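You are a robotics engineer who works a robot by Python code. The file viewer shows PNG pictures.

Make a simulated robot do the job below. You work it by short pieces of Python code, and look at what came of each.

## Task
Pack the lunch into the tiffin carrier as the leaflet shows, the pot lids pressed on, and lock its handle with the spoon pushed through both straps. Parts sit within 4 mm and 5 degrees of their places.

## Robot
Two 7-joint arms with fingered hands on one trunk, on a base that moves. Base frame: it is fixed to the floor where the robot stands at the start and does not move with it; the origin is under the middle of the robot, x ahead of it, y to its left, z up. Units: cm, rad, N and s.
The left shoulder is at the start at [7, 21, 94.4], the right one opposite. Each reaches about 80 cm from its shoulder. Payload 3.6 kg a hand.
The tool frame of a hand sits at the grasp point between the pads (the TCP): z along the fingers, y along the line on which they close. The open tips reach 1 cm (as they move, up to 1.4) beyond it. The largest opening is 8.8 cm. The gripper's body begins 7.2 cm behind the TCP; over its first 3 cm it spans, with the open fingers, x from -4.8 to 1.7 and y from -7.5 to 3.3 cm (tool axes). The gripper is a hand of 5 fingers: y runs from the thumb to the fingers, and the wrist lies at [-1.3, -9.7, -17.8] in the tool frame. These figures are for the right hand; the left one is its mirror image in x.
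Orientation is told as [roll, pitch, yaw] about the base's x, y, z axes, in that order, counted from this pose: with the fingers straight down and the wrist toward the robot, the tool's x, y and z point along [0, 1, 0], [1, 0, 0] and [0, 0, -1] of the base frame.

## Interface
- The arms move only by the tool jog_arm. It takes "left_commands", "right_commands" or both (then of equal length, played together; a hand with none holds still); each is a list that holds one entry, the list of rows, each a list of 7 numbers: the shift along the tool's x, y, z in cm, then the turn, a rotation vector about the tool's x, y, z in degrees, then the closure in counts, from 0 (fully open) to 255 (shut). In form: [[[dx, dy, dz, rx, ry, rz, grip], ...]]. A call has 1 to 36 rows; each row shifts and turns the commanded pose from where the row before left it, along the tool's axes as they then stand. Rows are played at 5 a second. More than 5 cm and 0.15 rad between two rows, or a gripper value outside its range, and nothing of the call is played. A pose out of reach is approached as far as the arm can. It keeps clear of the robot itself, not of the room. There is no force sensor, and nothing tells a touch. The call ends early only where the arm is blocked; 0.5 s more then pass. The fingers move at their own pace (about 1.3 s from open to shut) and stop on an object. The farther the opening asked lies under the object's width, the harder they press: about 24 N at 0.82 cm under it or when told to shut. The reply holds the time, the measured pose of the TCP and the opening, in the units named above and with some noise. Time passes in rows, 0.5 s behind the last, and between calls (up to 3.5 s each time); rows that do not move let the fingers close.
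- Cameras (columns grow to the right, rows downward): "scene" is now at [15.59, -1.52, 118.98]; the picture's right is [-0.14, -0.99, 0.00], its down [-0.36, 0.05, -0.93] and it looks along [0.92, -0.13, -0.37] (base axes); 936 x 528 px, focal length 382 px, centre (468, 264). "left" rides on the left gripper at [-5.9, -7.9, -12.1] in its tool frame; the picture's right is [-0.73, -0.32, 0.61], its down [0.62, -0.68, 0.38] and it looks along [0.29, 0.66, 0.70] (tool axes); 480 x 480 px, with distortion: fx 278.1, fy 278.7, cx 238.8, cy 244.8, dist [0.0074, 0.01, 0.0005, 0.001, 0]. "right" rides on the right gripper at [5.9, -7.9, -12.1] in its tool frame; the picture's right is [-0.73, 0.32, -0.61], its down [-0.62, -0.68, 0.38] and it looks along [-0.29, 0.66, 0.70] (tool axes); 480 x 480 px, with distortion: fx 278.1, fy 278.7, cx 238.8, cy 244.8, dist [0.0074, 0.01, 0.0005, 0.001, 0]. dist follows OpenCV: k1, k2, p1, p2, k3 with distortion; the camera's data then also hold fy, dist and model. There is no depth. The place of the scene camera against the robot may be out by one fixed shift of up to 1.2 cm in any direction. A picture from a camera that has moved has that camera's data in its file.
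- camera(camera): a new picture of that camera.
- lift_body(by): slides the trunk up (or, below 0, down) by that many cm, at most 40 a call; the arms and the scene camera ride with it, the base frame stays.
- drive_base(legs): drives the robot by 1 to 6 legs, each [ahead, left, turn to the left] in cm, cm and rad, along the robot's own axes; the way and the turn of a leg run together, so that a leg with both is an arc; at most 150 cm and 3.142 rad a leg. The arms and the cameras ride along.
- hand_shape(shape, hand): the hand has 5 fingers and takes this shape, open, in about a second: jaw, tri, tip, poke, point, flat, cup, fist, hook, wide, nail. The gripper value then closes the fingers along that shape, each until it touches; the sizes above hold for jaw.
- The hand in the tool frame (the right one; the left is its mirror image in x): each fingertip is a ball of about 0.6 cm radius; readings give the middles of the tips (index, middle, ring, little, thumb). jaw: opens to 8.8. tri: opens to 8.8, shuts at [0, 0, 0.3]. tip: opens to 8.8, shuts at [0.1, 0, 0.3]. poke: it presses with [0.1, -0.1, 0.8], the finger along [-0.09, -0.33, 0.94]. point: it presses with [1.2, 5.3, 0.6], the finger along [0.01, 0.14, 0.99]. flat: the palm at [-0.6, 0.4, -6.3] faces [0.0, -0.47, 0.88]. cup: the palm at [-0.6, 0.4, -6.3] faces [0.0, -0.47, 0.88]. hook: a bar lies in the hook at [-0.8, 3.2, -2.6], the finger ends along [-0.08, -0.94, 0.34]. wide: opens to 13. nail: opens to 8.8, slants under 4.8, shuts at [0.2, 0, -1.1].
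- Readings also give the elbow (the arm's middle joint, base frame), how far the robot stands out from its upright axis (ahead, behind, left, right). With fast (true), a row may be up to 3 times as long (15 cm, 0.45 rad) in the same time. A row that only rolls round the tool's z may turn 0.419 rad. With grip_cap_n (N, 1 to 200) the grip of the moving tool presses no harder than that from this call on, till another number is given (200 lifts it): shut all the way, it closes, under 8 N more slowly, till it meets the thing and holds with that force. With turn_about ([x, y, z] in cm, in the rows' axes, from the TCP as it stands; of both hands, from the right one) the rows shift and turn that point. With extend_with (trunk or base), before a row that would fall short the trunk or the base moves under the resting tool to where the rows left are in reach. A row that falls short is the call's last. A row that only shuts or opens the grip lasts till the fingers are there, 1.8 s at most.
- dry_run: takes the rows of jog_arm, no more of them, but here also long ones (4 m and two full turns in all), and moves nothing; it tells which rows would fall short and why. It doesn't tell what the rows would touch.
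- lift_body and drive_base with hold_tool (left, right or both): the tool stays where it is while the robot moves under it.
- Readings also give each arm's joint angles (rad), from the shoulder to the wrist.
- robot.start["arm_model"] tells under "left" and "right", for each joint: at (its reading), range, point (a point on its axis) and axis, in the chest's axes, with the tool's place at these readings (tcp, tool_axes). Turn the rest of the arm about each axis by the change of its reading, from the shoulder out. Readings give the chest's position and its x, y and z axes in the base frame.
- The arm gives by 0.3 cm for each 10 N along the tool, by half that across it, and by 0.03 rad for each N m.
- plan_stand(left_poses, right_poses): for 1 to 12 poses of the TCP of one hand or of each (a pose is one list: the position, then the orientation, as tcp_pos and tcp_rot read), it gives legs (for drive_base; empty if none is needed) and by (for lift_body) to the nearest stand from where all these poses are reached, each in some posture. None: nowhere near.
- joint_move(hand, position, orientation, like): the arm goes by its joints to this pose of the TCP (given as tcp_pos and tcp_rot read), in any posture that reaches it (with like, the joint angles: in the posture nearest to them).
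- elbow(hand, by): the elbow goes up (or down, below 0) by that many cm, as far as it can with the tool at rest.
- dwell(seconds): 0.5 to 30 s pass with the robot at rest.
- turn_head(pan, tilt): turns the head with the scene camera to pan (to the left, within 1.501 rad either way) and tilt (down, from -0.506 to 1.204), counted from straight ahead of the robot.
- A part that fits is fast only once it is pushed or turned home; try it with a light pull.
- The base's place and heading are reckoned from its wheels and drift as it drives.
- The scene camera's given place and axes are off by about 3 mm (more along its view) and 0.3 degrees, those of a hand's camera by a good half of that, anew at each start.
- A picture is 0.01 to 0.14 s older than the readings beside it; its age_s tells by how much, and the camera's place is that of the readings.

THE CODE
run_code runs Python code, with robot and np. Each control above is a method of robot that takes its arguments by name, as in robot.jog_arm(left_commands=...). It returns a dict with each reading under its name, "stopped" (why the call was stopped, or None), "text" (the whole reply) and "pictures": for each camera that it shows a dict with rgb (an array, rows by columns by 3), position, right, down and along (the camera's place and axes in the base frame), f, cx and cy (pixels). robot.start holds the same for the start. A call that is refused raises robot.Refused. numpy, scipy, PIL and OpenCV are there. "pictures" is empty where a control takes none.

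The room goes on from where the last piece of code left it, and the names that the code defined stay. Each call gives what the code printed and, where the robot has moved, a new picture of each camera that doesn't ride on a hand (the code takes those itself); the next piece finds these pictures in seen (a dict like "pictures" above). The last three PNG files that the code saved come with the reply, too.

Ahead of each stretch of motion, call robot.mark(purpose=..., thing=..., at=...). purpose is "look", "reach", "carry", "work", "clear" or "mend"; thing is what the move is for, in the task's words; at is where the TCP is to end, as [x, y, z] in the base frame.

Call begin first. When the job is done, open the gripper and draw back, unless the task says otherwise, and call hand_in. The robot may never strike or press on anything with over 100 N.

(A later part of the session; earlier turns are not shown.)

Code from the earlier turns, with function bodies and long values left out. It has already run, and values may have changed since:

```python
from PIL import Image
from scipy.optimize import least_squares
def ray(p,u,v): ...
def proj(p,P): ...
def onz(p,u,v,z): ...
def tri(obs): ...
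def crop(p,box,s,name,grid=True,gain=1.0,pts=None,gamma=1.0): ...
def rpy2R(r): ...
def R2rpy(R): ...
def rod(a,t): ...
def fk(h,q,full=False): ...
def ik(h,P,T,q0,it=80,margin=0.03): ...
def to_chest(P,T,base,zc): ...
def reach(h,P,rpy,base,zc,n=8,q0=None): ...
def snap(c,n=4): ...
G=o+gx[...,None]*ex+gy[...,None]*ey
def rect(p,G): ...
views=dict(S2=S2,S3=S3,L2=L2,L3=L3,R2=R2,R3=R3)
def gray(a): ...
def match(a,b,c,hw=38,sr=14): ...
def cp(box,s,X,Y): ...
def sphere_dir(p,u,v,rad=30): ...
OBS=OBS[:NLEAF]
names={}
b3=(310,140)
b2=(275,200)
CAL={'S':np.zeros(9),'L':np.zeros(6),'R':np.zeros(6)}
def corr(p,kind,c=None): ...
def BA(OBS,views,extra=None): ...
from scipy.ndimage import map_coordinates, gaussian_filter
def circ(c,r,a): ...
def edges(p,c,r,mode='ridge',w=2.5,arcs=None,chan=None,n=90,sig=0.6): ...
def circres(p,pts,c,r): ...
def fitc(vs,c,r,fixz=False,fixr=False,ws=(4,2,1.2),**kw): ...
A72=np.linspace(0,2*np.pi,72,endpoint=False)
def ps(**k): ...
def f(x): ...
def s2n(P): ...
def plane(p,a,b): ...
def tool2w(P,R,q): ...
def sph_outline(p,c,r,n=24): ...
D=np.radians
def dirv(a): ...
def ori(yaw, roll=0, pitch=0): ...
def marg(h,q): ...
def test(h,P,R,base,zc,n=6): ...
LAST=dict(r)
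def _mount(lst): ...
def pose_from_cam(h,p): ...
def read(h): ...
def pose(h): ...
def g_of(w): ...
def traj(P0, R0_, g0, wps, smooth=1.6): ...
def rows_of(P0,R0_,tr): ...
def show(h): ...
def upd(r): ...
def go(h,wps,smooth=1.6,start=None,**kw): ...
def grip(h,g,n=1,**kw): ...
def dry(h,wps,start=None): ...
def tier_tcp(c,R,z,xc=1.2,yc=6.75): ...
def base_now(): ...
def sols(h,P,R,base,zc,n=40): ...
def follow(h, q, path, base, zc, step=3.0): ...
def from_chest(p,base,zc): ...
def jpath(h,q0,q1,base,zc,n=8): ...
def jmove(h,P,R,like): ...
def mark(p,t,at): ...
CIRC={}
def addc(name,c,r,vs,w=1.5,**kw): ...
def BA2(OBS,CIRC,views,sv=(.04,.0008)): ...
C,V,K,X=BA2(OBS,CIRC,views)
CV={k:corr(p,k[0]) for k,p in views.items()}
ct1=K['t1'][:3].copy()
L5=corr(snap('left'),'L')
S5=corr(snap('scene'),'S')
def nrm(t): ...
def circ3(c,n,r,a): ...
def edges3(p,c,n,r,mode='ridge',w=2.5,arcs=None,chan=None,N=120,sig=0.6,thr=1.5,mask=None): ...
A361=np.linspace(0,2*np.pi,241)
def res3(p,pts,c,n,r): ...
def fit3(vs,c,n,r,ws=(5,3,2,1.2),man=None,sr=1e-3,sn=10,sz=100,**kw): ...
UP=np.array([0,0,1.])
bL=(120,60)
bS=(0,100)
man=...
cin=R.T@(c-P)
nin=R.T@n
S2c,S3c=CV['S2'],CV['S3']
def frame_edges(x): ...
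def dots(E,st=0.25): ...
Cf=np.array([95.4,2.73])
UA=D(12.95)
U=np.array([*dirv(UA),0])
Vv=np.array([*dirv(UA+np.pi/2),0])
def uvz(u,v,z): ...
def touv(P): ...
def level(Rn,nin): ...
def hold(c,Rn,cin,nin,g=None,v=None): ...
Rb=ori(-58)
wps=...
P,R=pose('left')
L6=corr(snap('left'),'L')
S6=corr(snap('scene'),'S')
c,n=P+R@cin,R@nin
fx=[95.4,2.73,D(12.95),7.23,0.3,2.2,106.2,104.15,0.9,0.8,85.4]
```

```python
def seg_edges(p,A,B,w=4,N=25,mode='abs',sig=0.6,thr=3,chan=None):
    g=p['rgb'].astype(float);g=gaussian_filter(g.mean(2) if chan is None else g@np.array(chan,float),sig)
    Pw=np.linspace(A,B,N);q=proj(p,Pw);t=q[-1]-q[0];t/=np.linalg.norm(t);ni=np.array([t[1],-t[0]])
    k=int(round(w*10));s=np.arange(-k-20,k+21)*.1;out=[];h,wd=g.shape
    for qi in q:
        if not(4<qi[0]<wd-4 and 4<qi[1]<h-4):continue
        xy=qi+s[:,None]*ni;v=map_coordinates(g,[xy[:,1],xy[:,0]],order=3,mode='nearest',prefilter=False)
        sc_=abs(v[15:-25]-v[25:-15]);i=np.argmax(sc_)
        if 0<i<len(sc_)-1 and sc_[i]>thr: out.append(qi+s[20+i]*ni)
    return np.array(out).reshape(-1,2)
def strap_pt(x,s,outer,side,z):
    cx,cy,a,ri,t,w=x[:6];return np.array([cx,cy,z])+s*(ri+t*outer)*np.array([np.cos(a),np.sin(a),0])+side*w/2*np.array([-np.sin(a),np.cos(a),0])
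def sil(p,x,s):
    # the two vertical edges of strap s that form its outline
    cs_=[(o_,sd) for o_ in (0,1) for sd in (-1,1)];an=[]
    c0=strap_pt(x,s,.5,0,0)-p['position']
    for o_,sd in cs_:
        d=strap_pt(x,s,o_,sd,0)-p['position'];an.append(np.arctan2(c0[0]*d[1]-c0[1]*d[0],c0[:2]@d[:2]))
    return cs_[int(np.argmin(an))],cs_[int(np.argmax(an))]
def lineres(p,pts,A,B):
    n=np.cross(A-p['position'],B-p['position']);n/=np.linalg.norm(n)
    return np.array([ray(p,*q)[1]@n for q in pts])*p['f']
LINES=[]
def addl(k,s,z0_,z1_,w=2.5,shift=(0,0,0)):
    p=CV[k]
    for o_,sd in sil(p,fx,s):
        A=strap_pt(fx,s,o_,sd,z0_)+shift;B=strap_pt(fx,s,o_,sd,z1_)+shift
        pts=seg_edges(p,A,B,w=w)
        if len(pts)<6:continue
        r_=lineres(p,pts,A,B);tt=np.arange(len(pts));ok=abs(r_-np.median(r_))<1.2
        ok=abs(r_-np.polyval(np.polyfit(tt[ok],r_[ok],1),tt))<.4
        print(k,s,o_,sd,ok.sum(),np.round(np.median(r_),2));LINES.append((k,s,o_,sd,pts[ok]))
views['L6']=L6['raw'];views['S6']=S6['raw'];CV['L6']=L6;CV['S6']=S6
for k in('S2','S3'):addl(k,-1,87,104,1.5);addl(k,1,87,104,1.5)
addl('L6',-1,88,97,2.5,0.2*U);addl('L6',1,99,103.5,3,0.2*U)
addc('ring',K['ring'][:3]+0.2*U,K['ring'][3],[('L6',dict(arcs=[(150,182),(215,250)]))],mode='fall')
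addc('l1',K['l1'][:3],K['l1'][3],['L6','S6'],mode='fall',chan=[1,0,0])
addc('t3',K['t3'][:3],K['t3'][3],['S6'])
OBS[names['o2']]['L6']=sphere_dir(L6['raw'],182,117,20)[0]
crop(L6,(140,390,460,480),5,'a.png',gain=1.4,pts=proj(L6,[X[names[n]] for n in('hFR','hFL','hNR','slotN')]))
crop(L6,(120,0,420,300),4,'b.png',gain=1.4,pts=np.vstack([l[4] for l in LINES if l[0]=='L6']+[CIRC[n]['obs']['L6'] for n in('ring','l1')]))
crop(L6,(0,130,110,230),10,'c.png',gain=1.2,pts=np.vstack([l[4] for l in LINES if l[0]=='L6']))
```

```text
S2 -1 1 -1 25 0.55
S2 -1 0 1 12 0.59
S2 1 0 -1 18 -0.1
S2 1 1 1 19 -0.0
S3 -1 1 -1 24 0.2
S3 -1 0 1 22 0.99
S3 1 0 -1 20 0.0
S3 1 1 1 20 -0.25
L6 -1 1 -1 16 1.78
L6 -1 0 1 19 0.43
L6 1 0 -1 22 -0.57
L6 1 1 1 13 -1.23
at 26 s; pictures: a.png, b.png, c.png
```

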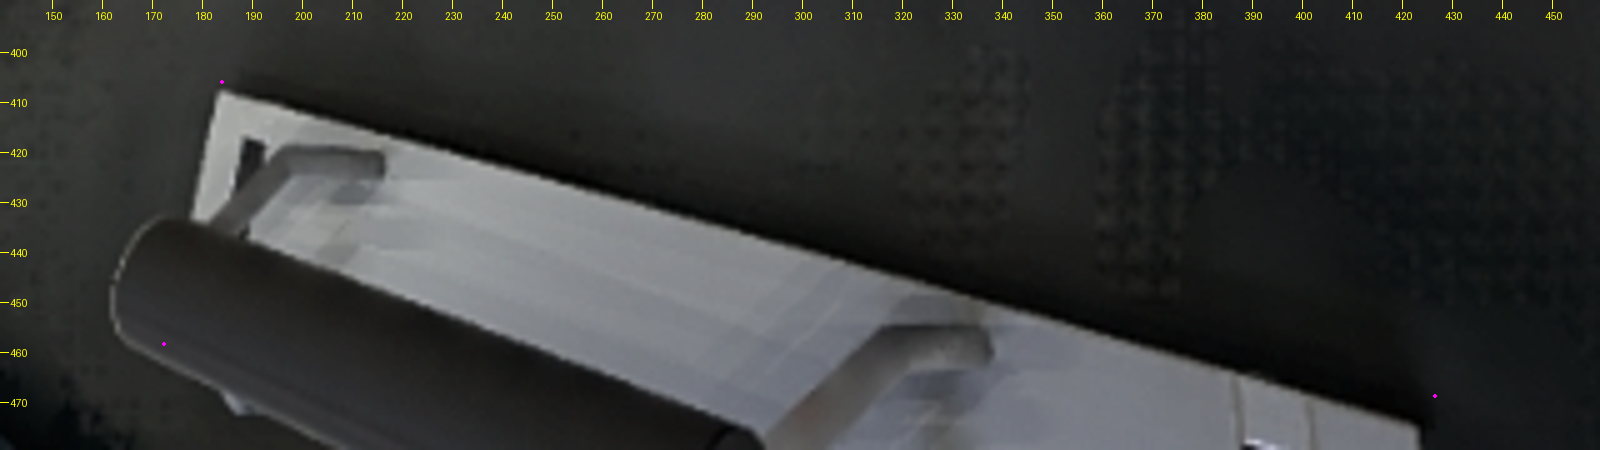

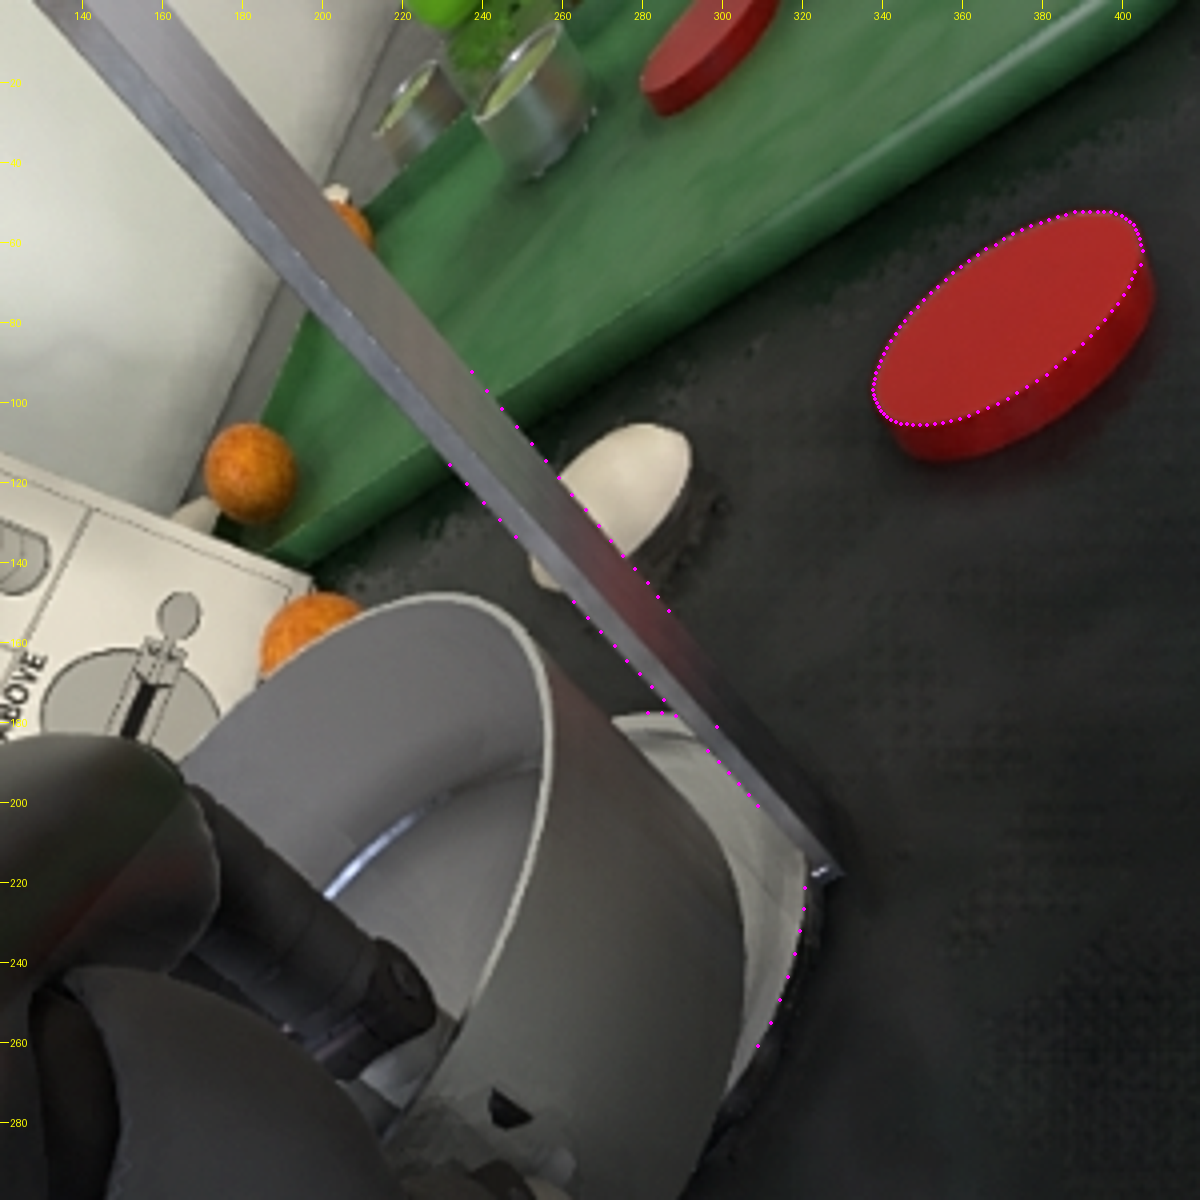

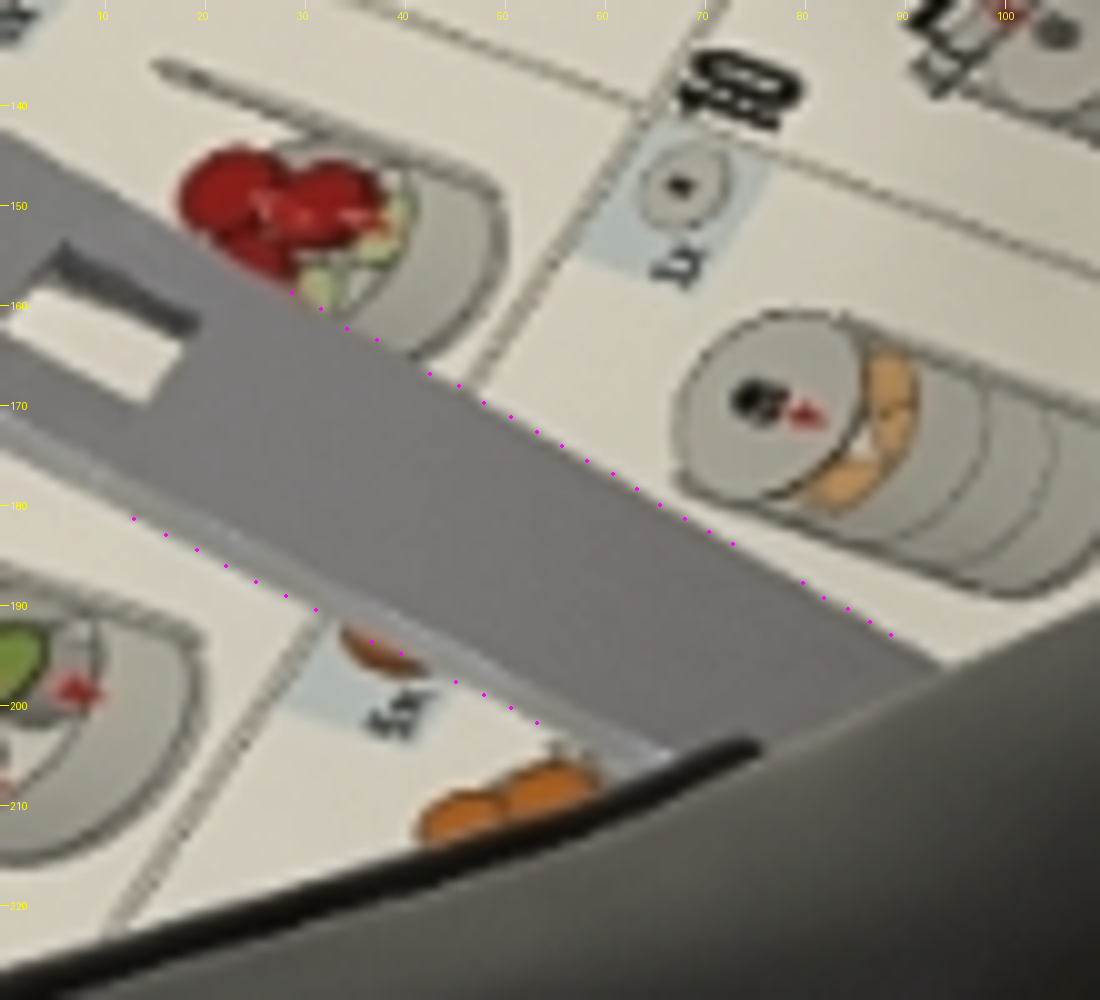

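```python
OBS[names['hFR']]['L6']=cp((140,390),5,217,89);OBS[names['hNR']]['L6']=cp((140,390),5,1419,427)
c6,n6,_=fit3([(L6,dict(arcs=[(150,330)])),(S6,dict(arcs=[(-25,60),(140,250)]))],c,n,6.9,ws=(2,1.2))
CIRC['held1']=dict(x=np.r_[c6,6.9],n=n6,obs={})
for k,p,a in (('L6',L6,[(150,330)]),('S6',S6,[(-25,60),(140,250)])):
    e=edges3(p,c6,n6,6.9,w=1.2,arcs=a);CIRC['held1']['obs'][k]=e[abs(res3(p,e,c6,n6,6.9))<.6]
bh=(0,130)
FPTS=[('L6',1,0,-1,1,cp(bh,10,63,239)),('L6',1,0,-1,-1,cp(bh,10,202,322)),('L6',1,0,1,-1,cp(bh,10,147,405))]
b_=(450,200)
FPTS+=[('S2',-1,1,-1,1,cp(b_,12,818,967)),('S2',-1,0,1,-1,cp(b_,12,704,1070)),('S2',1,0,-1,1,cp(b_,12,288,322)),('S2',1,1,1,-1,cp(b_,12,203,407))]
def hole_pt(x,s,o_,sd,ud):
    P=strap_pt(x,s,o_,0,x[7]+ud*x[9]/2);return P+sd*x[8]/2*np.array([-np.sin(x[2]),np.cos(x[2]),0])
def BA3(sv=(.04,.0008)):
    X0=np.array([tri([(corr(views[k],k[0]),*q) for k,q in d.items()])[0] for d in OBS])
    keys=list(views);nv=len(keys);cn=list(CIRC);nc=len(cn)
    idx={k:[i for i,d in enumerate(OBS) if k in d] for k in keys};uv={k:np.array([OBS[i][k] for i in idx[k]]) for k in keys}
    o1=21+6*nv;o2=o1+6*nc;o3=o2+10
    def un(x): return dict(S=x[:9],L=x[9:15],R=x[15:21]),x[21:o1].reshape(nv,6),x[o1:o2].reshape(nc,6),x[o2:o3],x[o3:].reshape(-1,3)
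    ang={}
    for n in cn:
        for k,pts in CIRC[n]['obs'].items():
            p=corr(views[k],k[0]);x=CIRC[n]['x'];nn=CIRC[n].get('n',UP);W_=[]
            for q in pts:
                o,d=ray(p,*q);W_.append(o+d*((x[:3]-o)@nn)/(d@nn)-x[:3])
            e1=np.array([1.,0,0])-nn*nn[0];e1/=np.linalg.norm(e1);e2=np.cross(nn,e1);W_=np.array(W_);ang[n,k]=np.arctan2(W_@e2,W_@e1)
    LD=[]
    for k,s_,o_,sd,pts in LINES:
        p=views[k];A=np.array([p['right'],p['down'],p['along']]).T;LD.append(np.array([np.linalg.solve(A,ray(p,*q)[1]) for q in pts]))
    K0=np.array([np.r_[CIRC[n]['x'],CIRC[n].get('n',UP)[:2]] for n in cn]);st=np.array([1 if 'n' in CIRC[n] else 1e-4 for n in cn])
    def f(x):
        C,V,K,fr,X=un(x);r=[]
        for j,k in enumerate(keys):
            c=C[k[0]].copy();c[:6]+=V[j];p=corr(views[k],k[0],c)
            if idx[k]: r.append((proj(p,X[idx[k]])-uv[k]).ravel()/0.4)
            for i,n in enumerate(cn):
                if k in CIRC[n]['obs']:
                    a=ang[n,k];nn=nrm(K[i,4:]);q0=proj(p,circ3(K[i,:3],nn,K[i,3],a-.02));q1=proj(p,circ3(K[i,:3],nn,K[i,3],a+.02));t=q1-q0;t/=np.linalg.norm(t,axis=1)[:,None]
                    e=CIRC[n]['obs'][k]-(q0+q1)/2;r.append((e[:,0]*t[:,1]-e[:,1]*t[:,0])/1.0)
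            Am=np.array([p['right'],p['down'],p['along']])
            for (kk,s_,o_,sd,pts),dd in zip(LINES,LD):
                if kk==k:
                    nn=np.cross(strap_pt(fr,s_,o_,sd,90)-p['position'],UP);nn/=np.linalg.norm(nn);r.append(dd@Am@nn*p['f']/1.2)
            for kk,s_,o_,sd,ud,q in FPTS:
                if kk==k:r.append((proj(p,hole_pt(fr,s_,o_,sd,ud))[0]-q)/.6)
        r+= [C['S'][:3]/[.3,.3,.45],C['S'][3:6]/.005,C['S'][6:]/.6,(K[:,4:]/st[:,None]).ravel(),(fr[:2]-K[cn.index('ring'),:2])/.02,[(fr[4]-.3)/.05,fr[6]-106.2]]
        for h in 'LR': r+=[C[h][:3]/[.16,.16,.25],C[h][3:]/.003]
        r.append((V/np.repeat(sv,3)).ravel())
        return np.concatenate(r)
    s=least_squares(f,np.r_[CAL['S'],CAL['L'],CAL['R'],np.zeros(6*nv),K0.ravel(),fx[:10],X0.ravel()],loss='soft_l1',f_scale=2,x_scale='jac',max_nfev=15)
    C,V,K,fr,X=un(s.x)
    print({k:np.round(v*np.r_[[1]*3,[57.3]*3,[1]*(len(v)-6)],2) for k,v in C.items()});print('rms',np.sqrt(np.mean(s.fun**2)))
    for k,v in zip(keys,V):print(k,v*[1,1,1,57,57,57])
    sd=un(np.sqrt(np.diag(np.linalg.inv(s.jac.T@s.jac))))
    for n,k,e in zip(cn,K,sd[2]):print(n,k[:4],np.degrees(k[4:]),e[:4])
    print('frame',fr,np.degrees(fr[2]),sd[3])
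    return C,V,dict(zip(cn,K)),fr,X
C,V,K,fr,X=BA3()
print('pred held',c)
```

```text
c [94.46  7.01 94.63] tilt(deg x,y) [ 0.21 -0.32] r 6.900 med 0.15 [46, 53]
{'S': array([-0.  ,  0.24,  0.14, -0.06,  0.1 , -0.19,  0.02,  0.12, -0.42]), 'L': array([-0.03, -0.01,  0.11, -0.06,  0.33, -0.  ]), 'R': array([ 0.16, -0.02,  0.24, -0.21, -0.07, -0.27])}
rms 0.24785085635725013
S2 [-0.01  0.    0.01 -0.04  0.01 -0.03]
S3 [-0.01 -0.01 -0.01  0.02 -0.    0.01]
L2 [ 0.01  0.02  0.03 -0.03  0.01  0.01]
L3 [ 0.01  0.    0.02 -0.   -0.01 -0.01]
R2 [-0.02 -0.02  0.07  0.02 -0.02  0.03]
R3 [ 0.03  0.02 -0.06 -0.03  0.01 -0.05]
L4 [-0.04 -0.01 -0.05  0.01  0.   -0.  ]
S4 [ 0.01  0.    0.01  0.   -0.01  0.01]
L6 [ 0.01 -0.01  0.    0.02  0.02  0.01]
S6 [ 0.01  0.01 -0.    0.01  0.    0.01]
t1 [103.51  47.02  91.11   6.89] [-0.  0.] [0.09 0.08 0.16 0.02]
t2 [118.65  46.12  91.12   6.85] [0. 0.] [0.11 0.1  0.16 0.02]
t3 [117.77  30.75  91.11   6.89] [-0.  0.] [0.09 0.09 0.16 0.01]
lid [102.64  31.65  86.13   7.02] [-0. -0.] [0.08 0.08 0.16 0.01]
ring [95.59  2.7  85.89  7.22] [ 0. -0.] [0.09 0.08 0.16 0.02]
l2 [ 93.91 -39.74  86.76   2.93] [-0.  0.] [0.12 0.14 0.17 0.01]
l1 [ 83.9  -11.41  86.29   2.9 ] [-0.  0.] [0.09 0.08 0.16 0.01]
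held1 [94.48  6.93 94.68  6.89] [-0.14 -0.62] [0.14 0.1  0.18 0.07]
frame [ 95.59   2.69   0.23   7.23   0.39   2.17 106.2  104.16   0.8    0.87] 13.144041522436126 [0.09 0.08 0.   0.03 0.03 0.03 1.   0.15 0.05 0.04]
pred held [94.38  7.12 94.74]
at 26 s; pictures: none, as the robot has not moved
```

```python
CAL.update(C);CV={k:corr(p,k[0]) for k,p in views.items()}
fx=list(fr)+[85.3];Cf=fr[:2].copy();UA=fr[2];U=np.array([*dirv(UA),0]);Vv=np.array([*dirv(UA+np.pi/2),0])
P,R=pose('left');cin=R.T@(K['held1'][:3]-P);nin=R.T@nrm(0.5*K['held1'][4:]+0.5*n[:2]);print(cin,nin,touv(K['held1'][:3]))
go('left',[hold(uvz(0,3,93.6),Rb,cin,nin,None,1.2),hold(uvz(0,0,92.3),Rb,cin,nin,None,1.2)])
P,R=pose('left');c,n=P+R@cin,R@nin;print(touv(c),np.degrees(n[:2]))
L7=corr(snap('left'),'L');S7=corr(snap('scene'),'S')
c7,n7,_=fit3([(L7,dict(arcs=[(150,330)])),(S7,dict(arcs=[(-90,60),(140,175),(205,270)]))],c,n,6.89,ws=(2,1.2));print(touv(c7))
crop(L7,(100,60,380,370),4,'a.png',gain=1.3,pts=np.vstack([proj(L7,circ3(c,n,6.9,A72)),proj(L7,dots(frame_edges(fx),1.)),proj(L7,circ3(K['ring'][:3],UP,7.22,A72))]))
crop(S7,(360,140,540,360),5,'b.png',gain=1.6,pts=np.vstack([proj(S7,circ3(c,n,6.9,A72)),proj(S7,dots(frame_edges(fx),1.))]))
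```

```text
[ 2.03  6.68 -1.58] [ 0.01  0.12 -0.99] [-0.12  4.38 94.68]
rows 6 err [ 0.13 -0.09 -0.17] [-0.07 -0.32 -0.02]
left t 27.8 P [90.6   6.99 89.73] rpy [  0.93  -7.1  -58.09] w 0.0 q [0.918, 0.712, -1.166, 2.058, 0.93, -0.99, 0.237] stop None
[ 0.09 -0.11 92.16] [-0.32  0.07]
c [95.64  2.67 92.17] tilt(deg x,y) [ 0.   -0.52] r 6.890 med 0.11 [33, 69]
[ 0.04 -0.03 92.17]
at 28 s; pictures: scene, a.png, b.png
```

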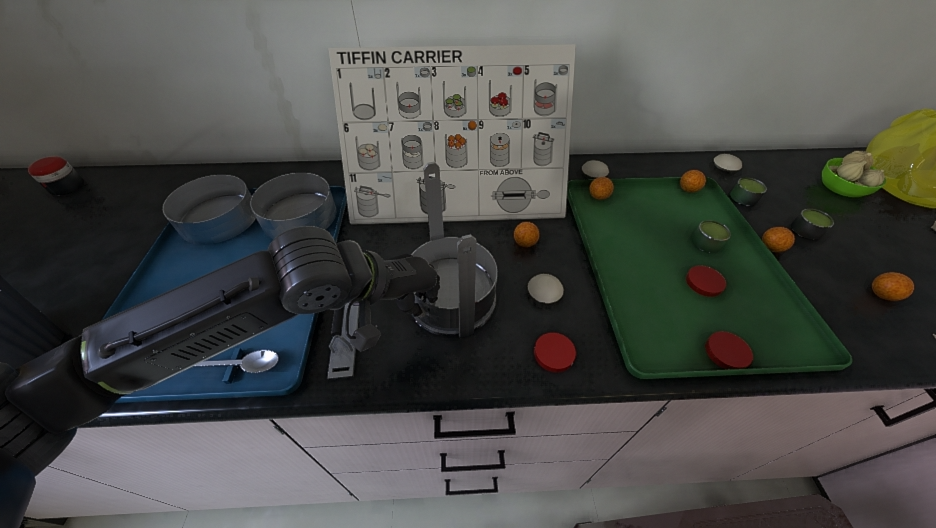

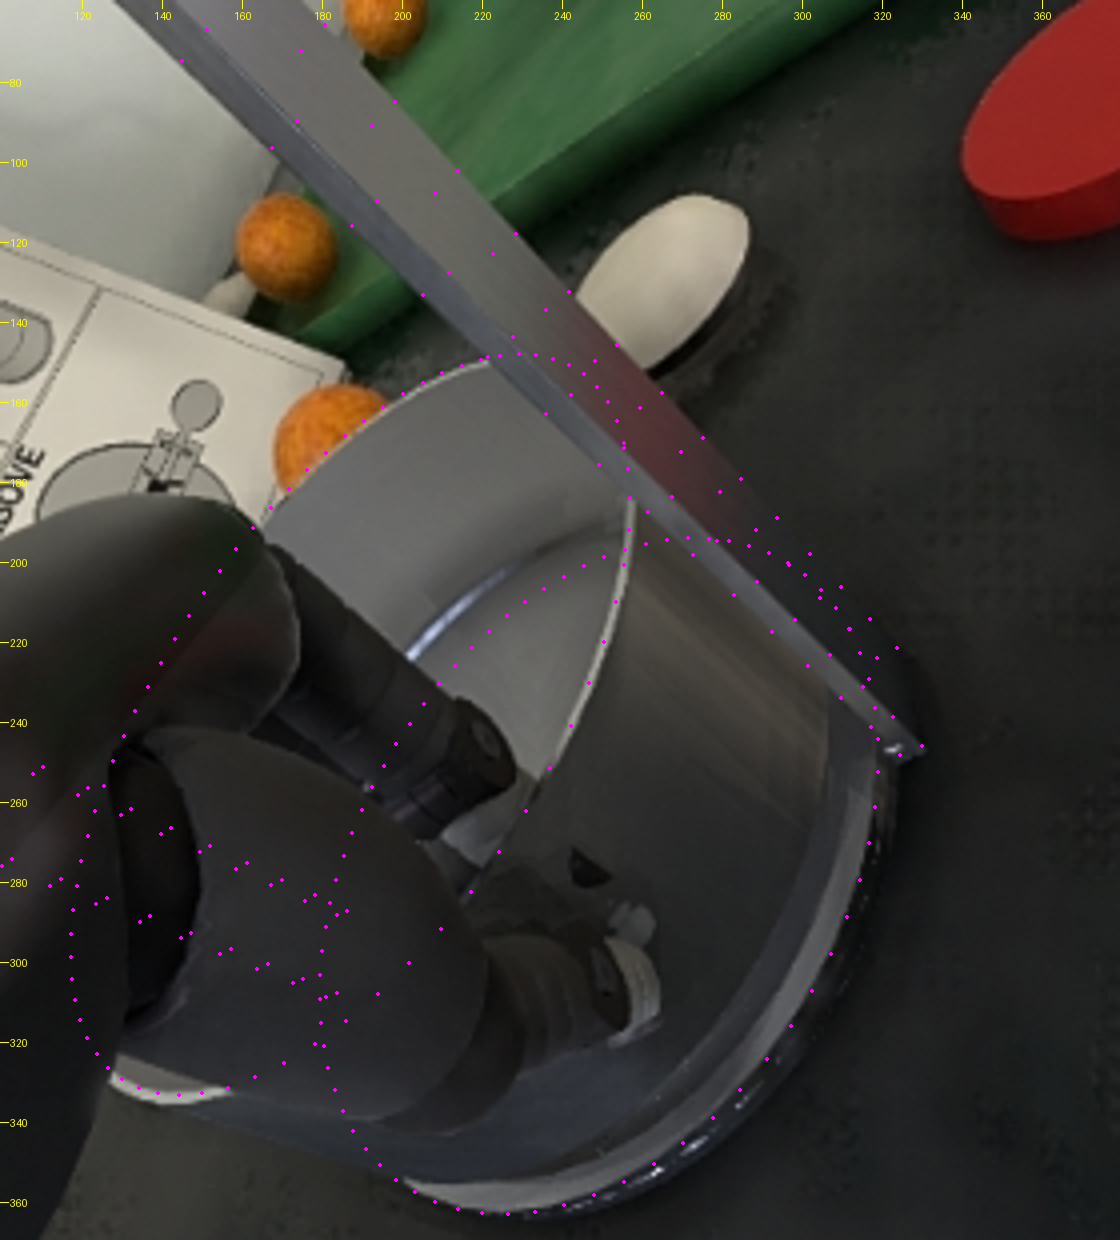

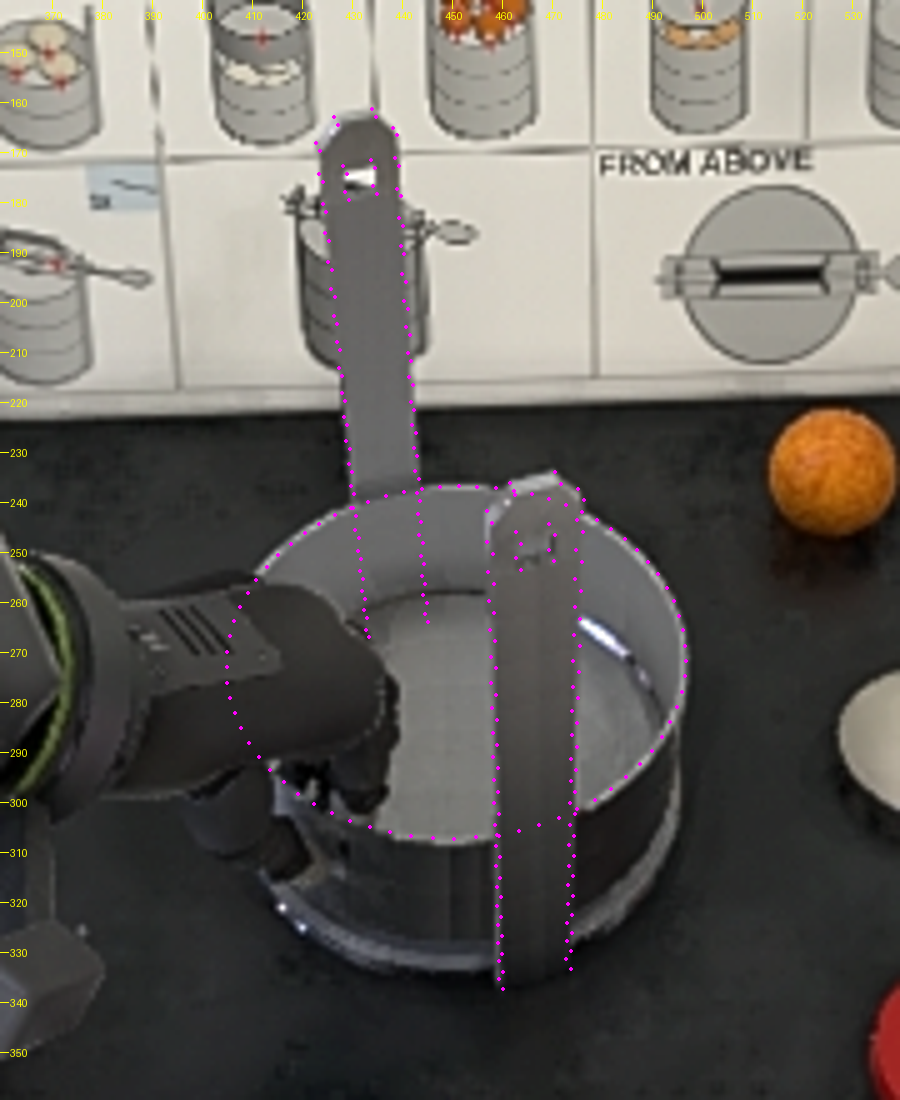

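```python
P,R=pose('left')
go('left',[(P+[-0.03,0.04,-1.3],R,None,0.6)])
P,R=pose('left');print(touv(P+R@cin))
Lx=corr(snap('left'),'L');Sx=corr(snap('scene'),'S')
c7,n7,_=fit3([(Lx,dict(arcs=[(150,330)])),(Sx,dict(arcs=[(-90,60),(140,175),(205,270)]))],P+R@cin,R@nin,6.89,ws=(3,2,1.2));print(touv(c7))
mark('clear','first tier',[92,27,106])
grip('left',g_of(3.0))
go('left',[(P+[0,0,5.5],R,None,2.5),(np.array([91,27,106.]),ori(-35),None,4)])
L8=corr(snap('left'),'L');S8=corr(snap('scene'),'S')
c8,n8,_=fit3([S8,L8],c7,UP,6.89,ws=(3,2,1.2));print(touv(c8))
crop(L8,(0,0,480,480),2.5,'a.png',gain=1.3,pts=np.vstack([proj(L8,circ3(c8,n8,6.9,A72))]))
crop(S8,(360,140,540,360),5,'b.png',gain=1.6,pts=np.vstack([proj(S8,circ3(c8,n8,6.9,A72)),proj(S8,dots(frame_edges(fx),1.))]))
```

```text
rows 4 err [-0.01  0.16  0.17] [ 0.   -0.19 -0.02]
left t 28.8 P [90.56  7.19 88.61] rpy [  1.09  -7.2  -58.13] w 0.0 q [0.895, 0.714, -1.175, 2.047, 0.911, -0.967, 0.23] stop None
[ 0.09  0.09 91.05]
c [95.66  2.85 91.13] tilt(deg x,y) [-0.63  0.31] r 6.890 med 0.09 [30, 70]
[ 0.11  0.14 91.13]
w 2.99 [[-0.5, 2.11, 0.37], [1.02, 2.16, 0.32], [2.32, 2.12, -0.04], [3.54, 2.32, -1.01], [0.03, -2.25, 0.2]] None
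rows 10 err [-0.09  0.   -0.13] [-0.35  0.09  0.03]
left t 32.9 P [ 90.91  27.   105.87] rpy [ -0.34  -0.13 -34.97] w 2.96 q [1.22, 1.216, -0.92, 2.155, 1.457, -1.281, 0.309] stop None
c [95.4   2.79 91.21] tilt(deg x,y) [ 0.43 -0.26] r 6.890 med 0.10 [105, 120]
[-0.16  0.14 91.21]
at 33 s; pictures: scene, a.png, b.png
```

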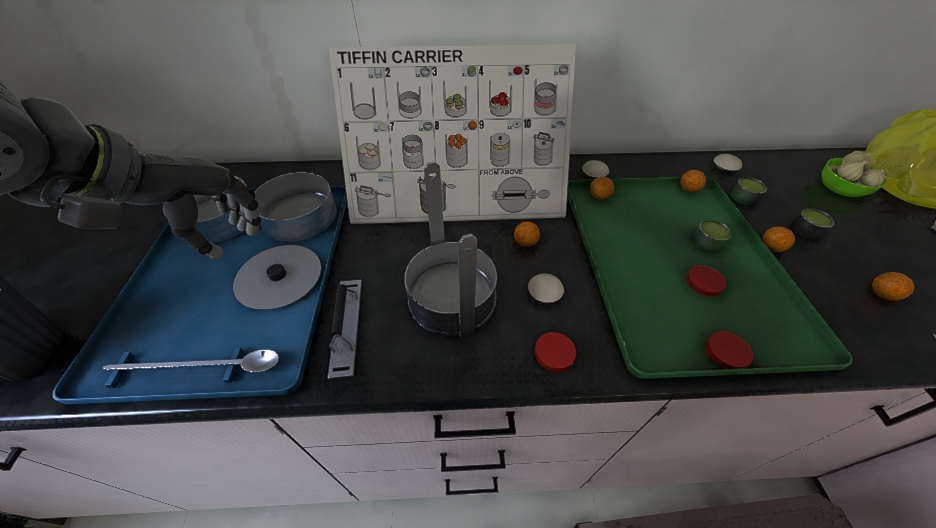

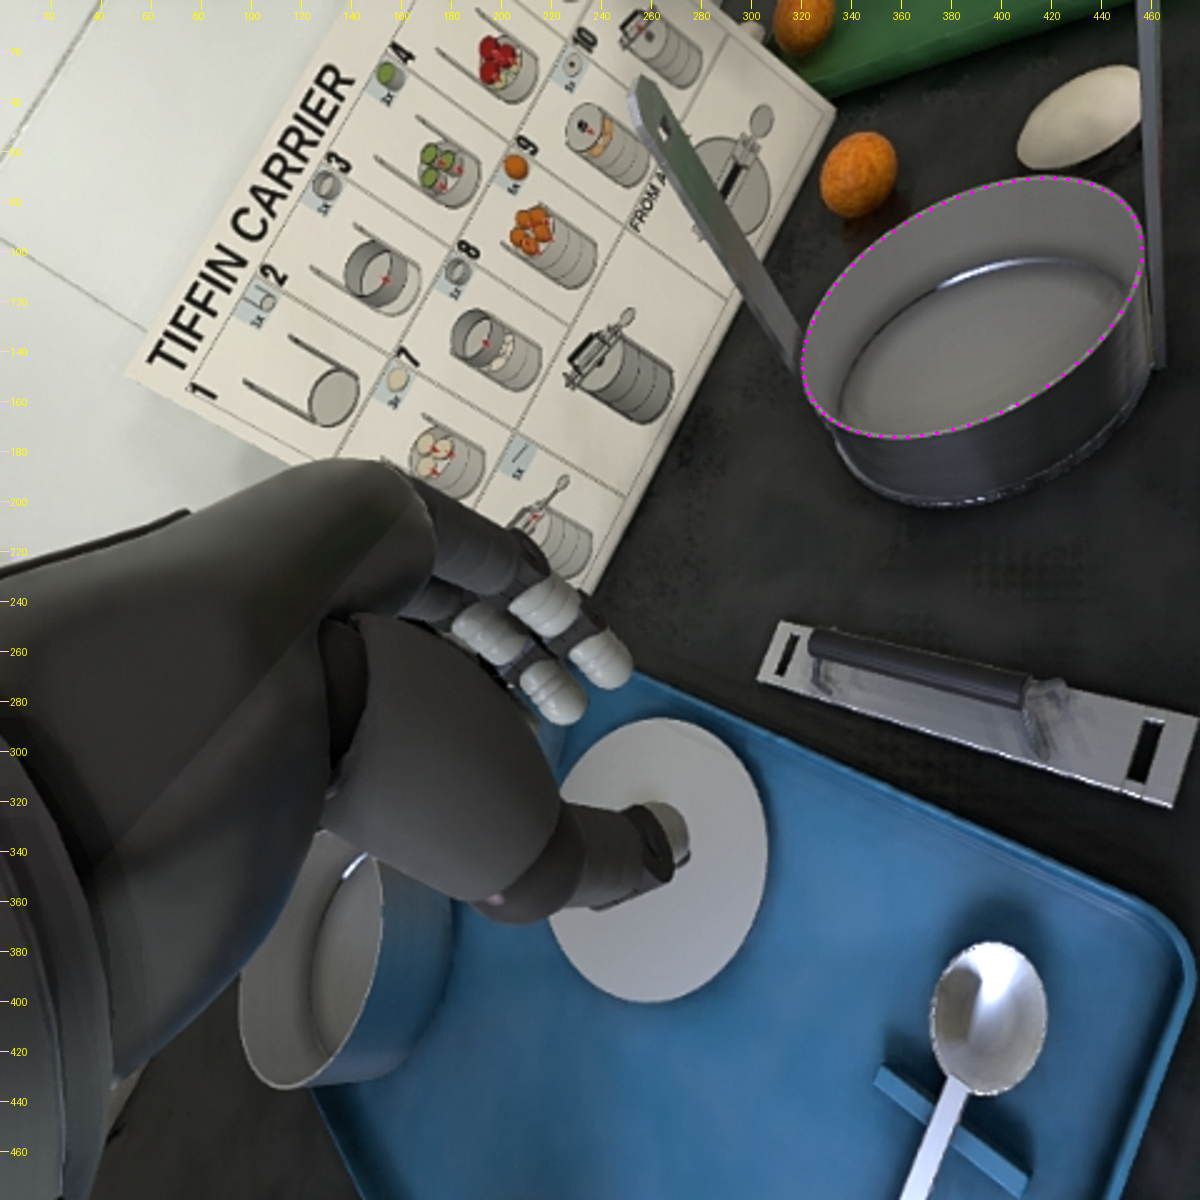

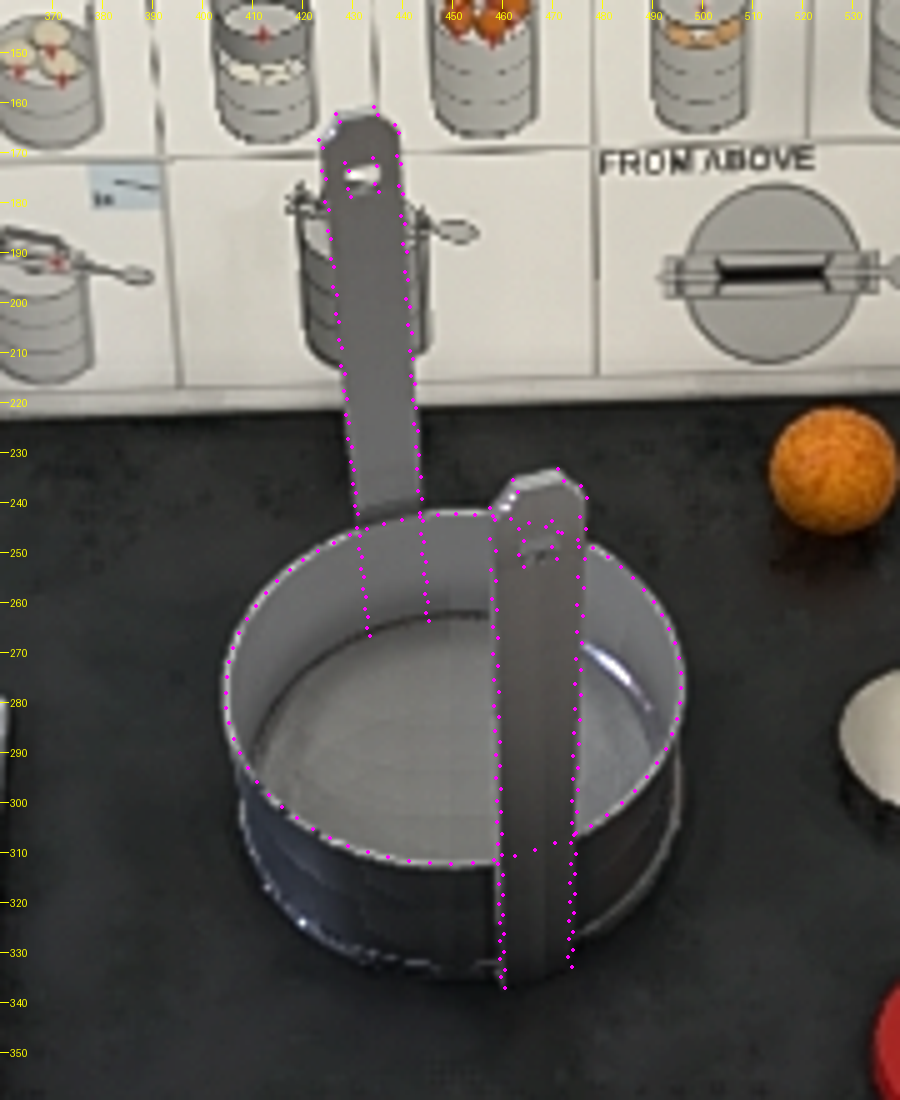

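```python
mark('reach','first chutney pot',[102.9,-45.1,88])
r=upd(robot.hand_shape(shape='tri',hand='right'))
print(r['right_fingertips'],r['right_grip_width'])
Rt=corr(snap('right'),'R')
P,R=pose('right')
crop(Rt,(120,120,480,480),3,'a.png',gain=1.8,pts=np.vstack([sph_outline(Rt,c,.6) for c in tool2w(P,R,r['right_fingertips'])]))
# sharper leaflet from all views
RI2=[rect(CV[k],G) for k in ('S2','S3','S4','S6','L2','L3','R2')]+[rect(L8,G),rect(S8,G)]
ims=[RI2[7][0][60:230,340:660],RI2[6][0][60:230,340:660],RI2[7][0][235:410,20:180],RI2[4][0][235:410,20:180],RI2[4][0][235:410,340:500],RI2[7][0][235:410,340:500]]
W1=np.hstack(ims[:2]);W2=np.hstack(ims[2:])
Image.fromarray(np.vstack([W1,W2])).resize((1920,1035),Image.BICUBIC).save('b.png')
```

```text
[[0.7, 4.92, 0.23], [-0.79, 5.0, 0.3], [-2.09, -0.56, -4.4], [-3.0, -0.63, -4.91], [-0.01, -4.99, 0.09]] 8.63
at 34 s; pictures: scene, a.png, b.png
```

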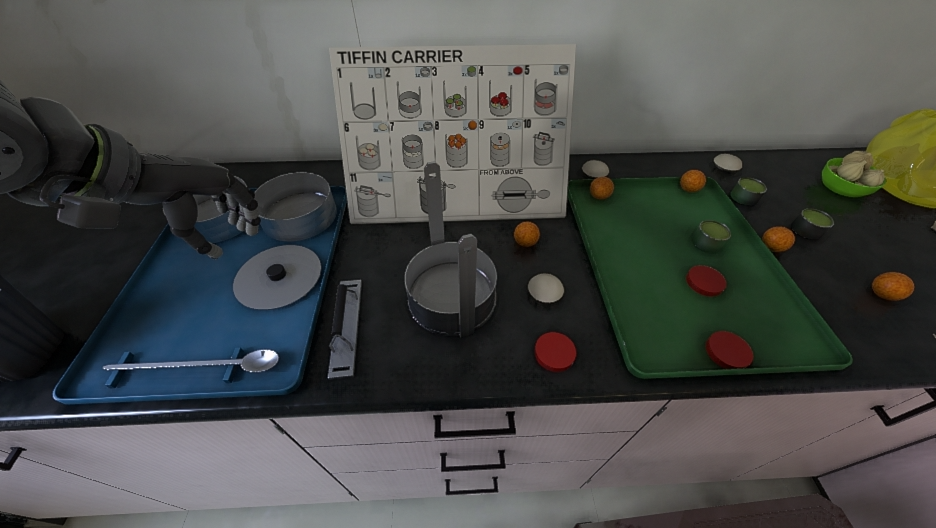

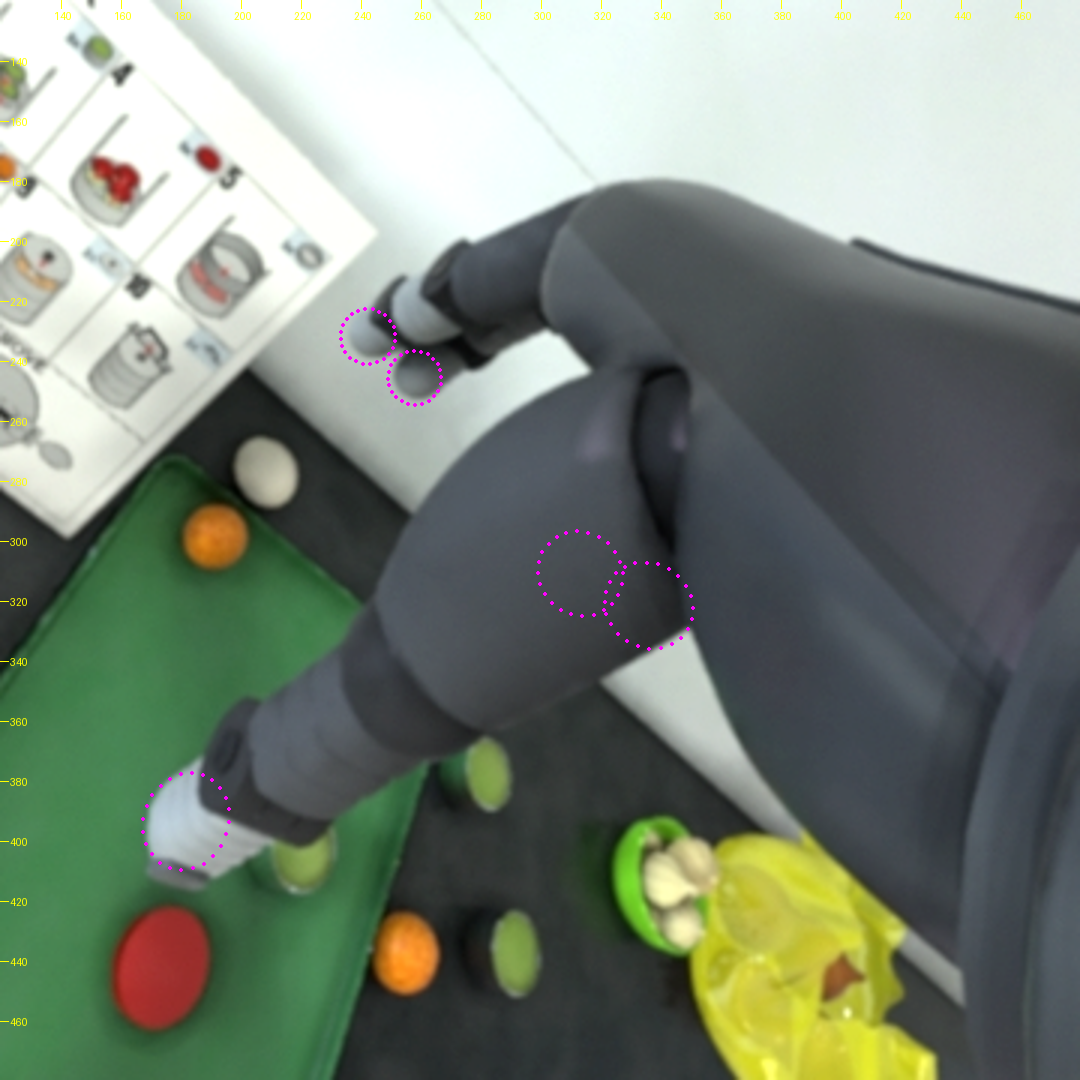

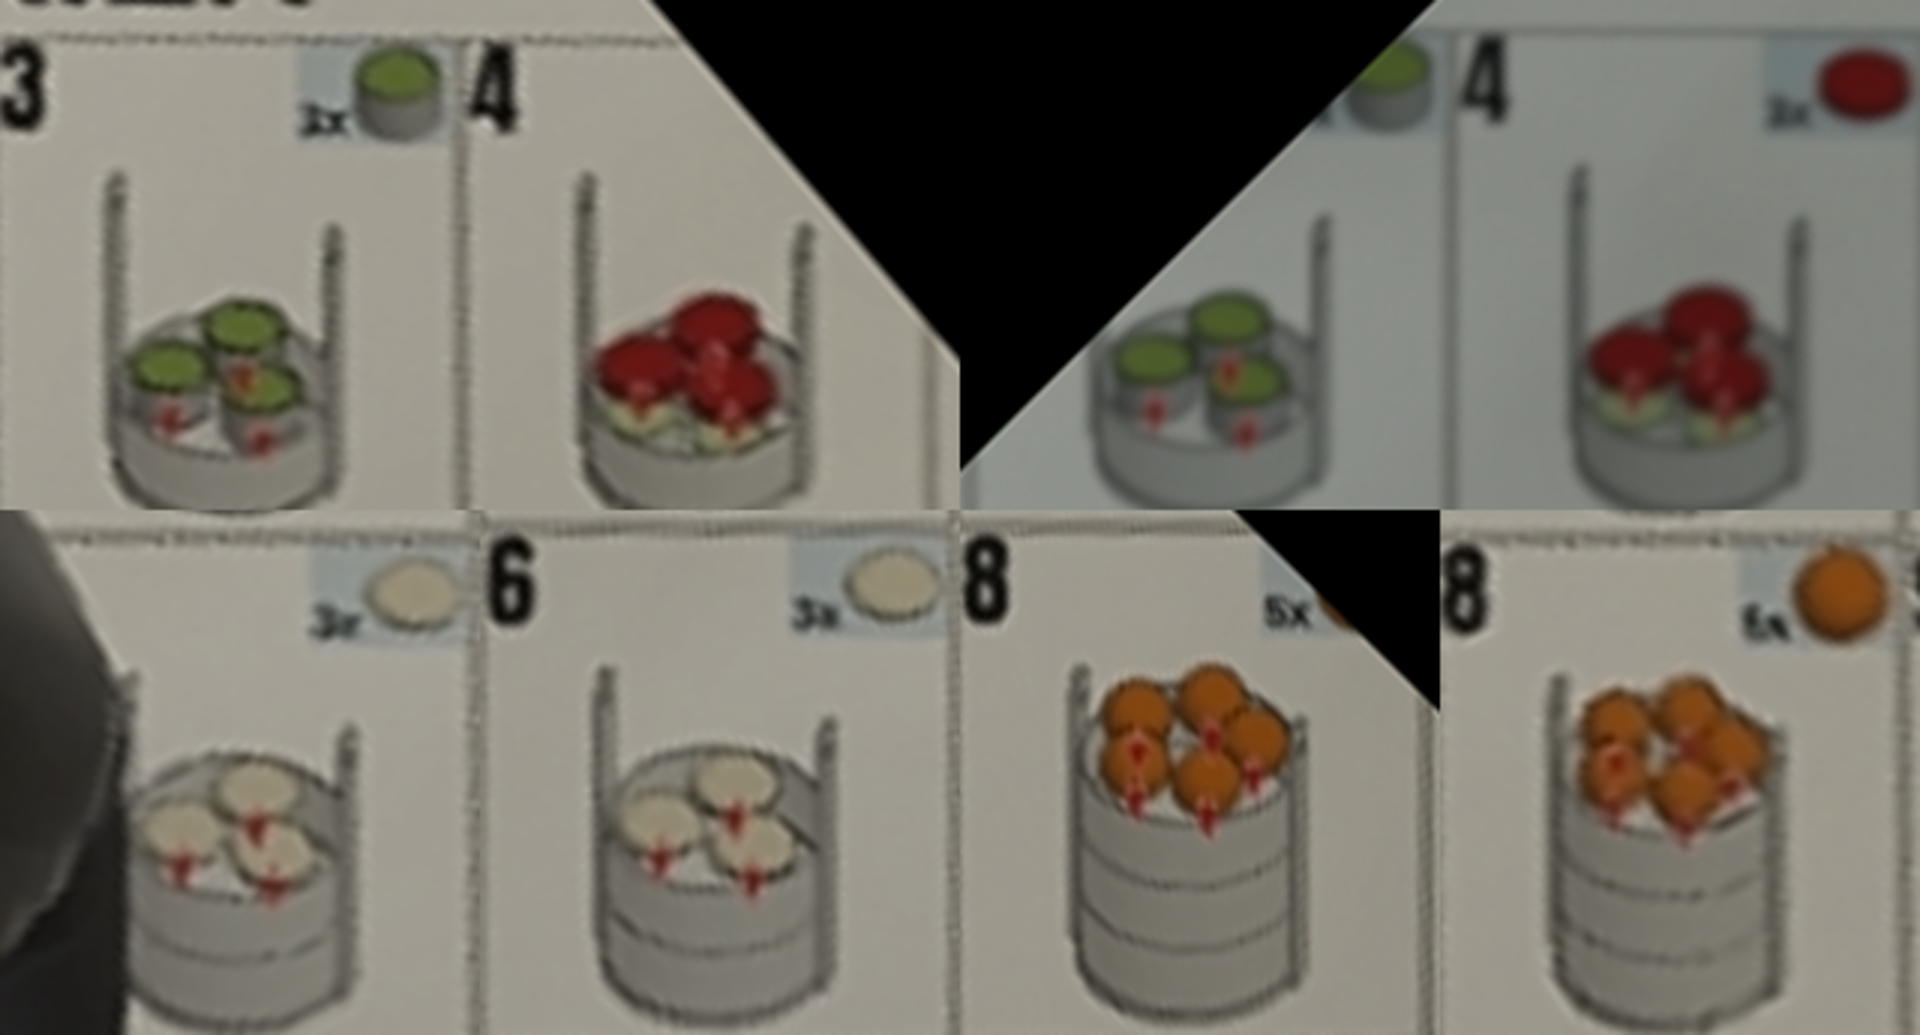

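```python
mark('reach','stand that reaches the far pots',[102.9,-45.1,88])
t0=LAST['clock']
r=upd(robot.drive_base(legs=[[6.4,-2.6,0],[0,0,0.28]],hold_tool='left'))
print(r['text'],r['clock']-t0)
r=upd(robot.turn_head(pan=-0.62,tilt=0.95))
```

```text
clock: 38.4
left_tcp_pos: [91.04, 27.05, 105.89]
left_tcp_rot: [-0.004, 0.005, -0.611]
left_grip_width: 2.96
left_shape: jaw
left_fingertips: [[-0.5, 2.11, 0.37], [1.02, 2.16, 0.32], [2.32, 2.12, -0.04], [3.54, 2.32, -1.01], [0.03, -2.25, 0.2]]
left_joint angles: [1.311, 0.965, -0.997, 2.15, 1.477, -1.33, 0.265]
left_elbow: [64.43, 52.48, 112.77]
right_tcp_pos: [107.39, -4.47, 130.09]
right_tcp_rot: [0.001, 0.001, 0.27]
right_grip_width: 8.63
right_shape: tri
right_fingertips: [[0.7, 4.92, 0.23], [-0.79, 5.0, 0.3], [-2.15, -0.67, -4.6], [-3.11, -0.69, -5.25], [-0.01, -4.99, 0.09]]
right_joint angles: [2.581, 0.723, -1.998, 1.501, 1.857, -1.415, 0.7]
right_elbow: [81.59, -30.0, 136.92]
trunk travel left (down, up): [-69.9, 24.1]
robot x, y, heading: [50.94, 2.42, 0.268]
stands out: [58.9, 26.7, 52.2, 46.9]
chest position: [51.24, 2.35, 116.33]
chest axes: [[0.9637, 0.2668, -0.0026], [-0.2668, 0.9637, 0.0], [0.0025, 0.0007, 1.0]]
head pan, tilt: [-0.099, 0.848] 4.600000000000001
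at 40 s; pictures: scene
```

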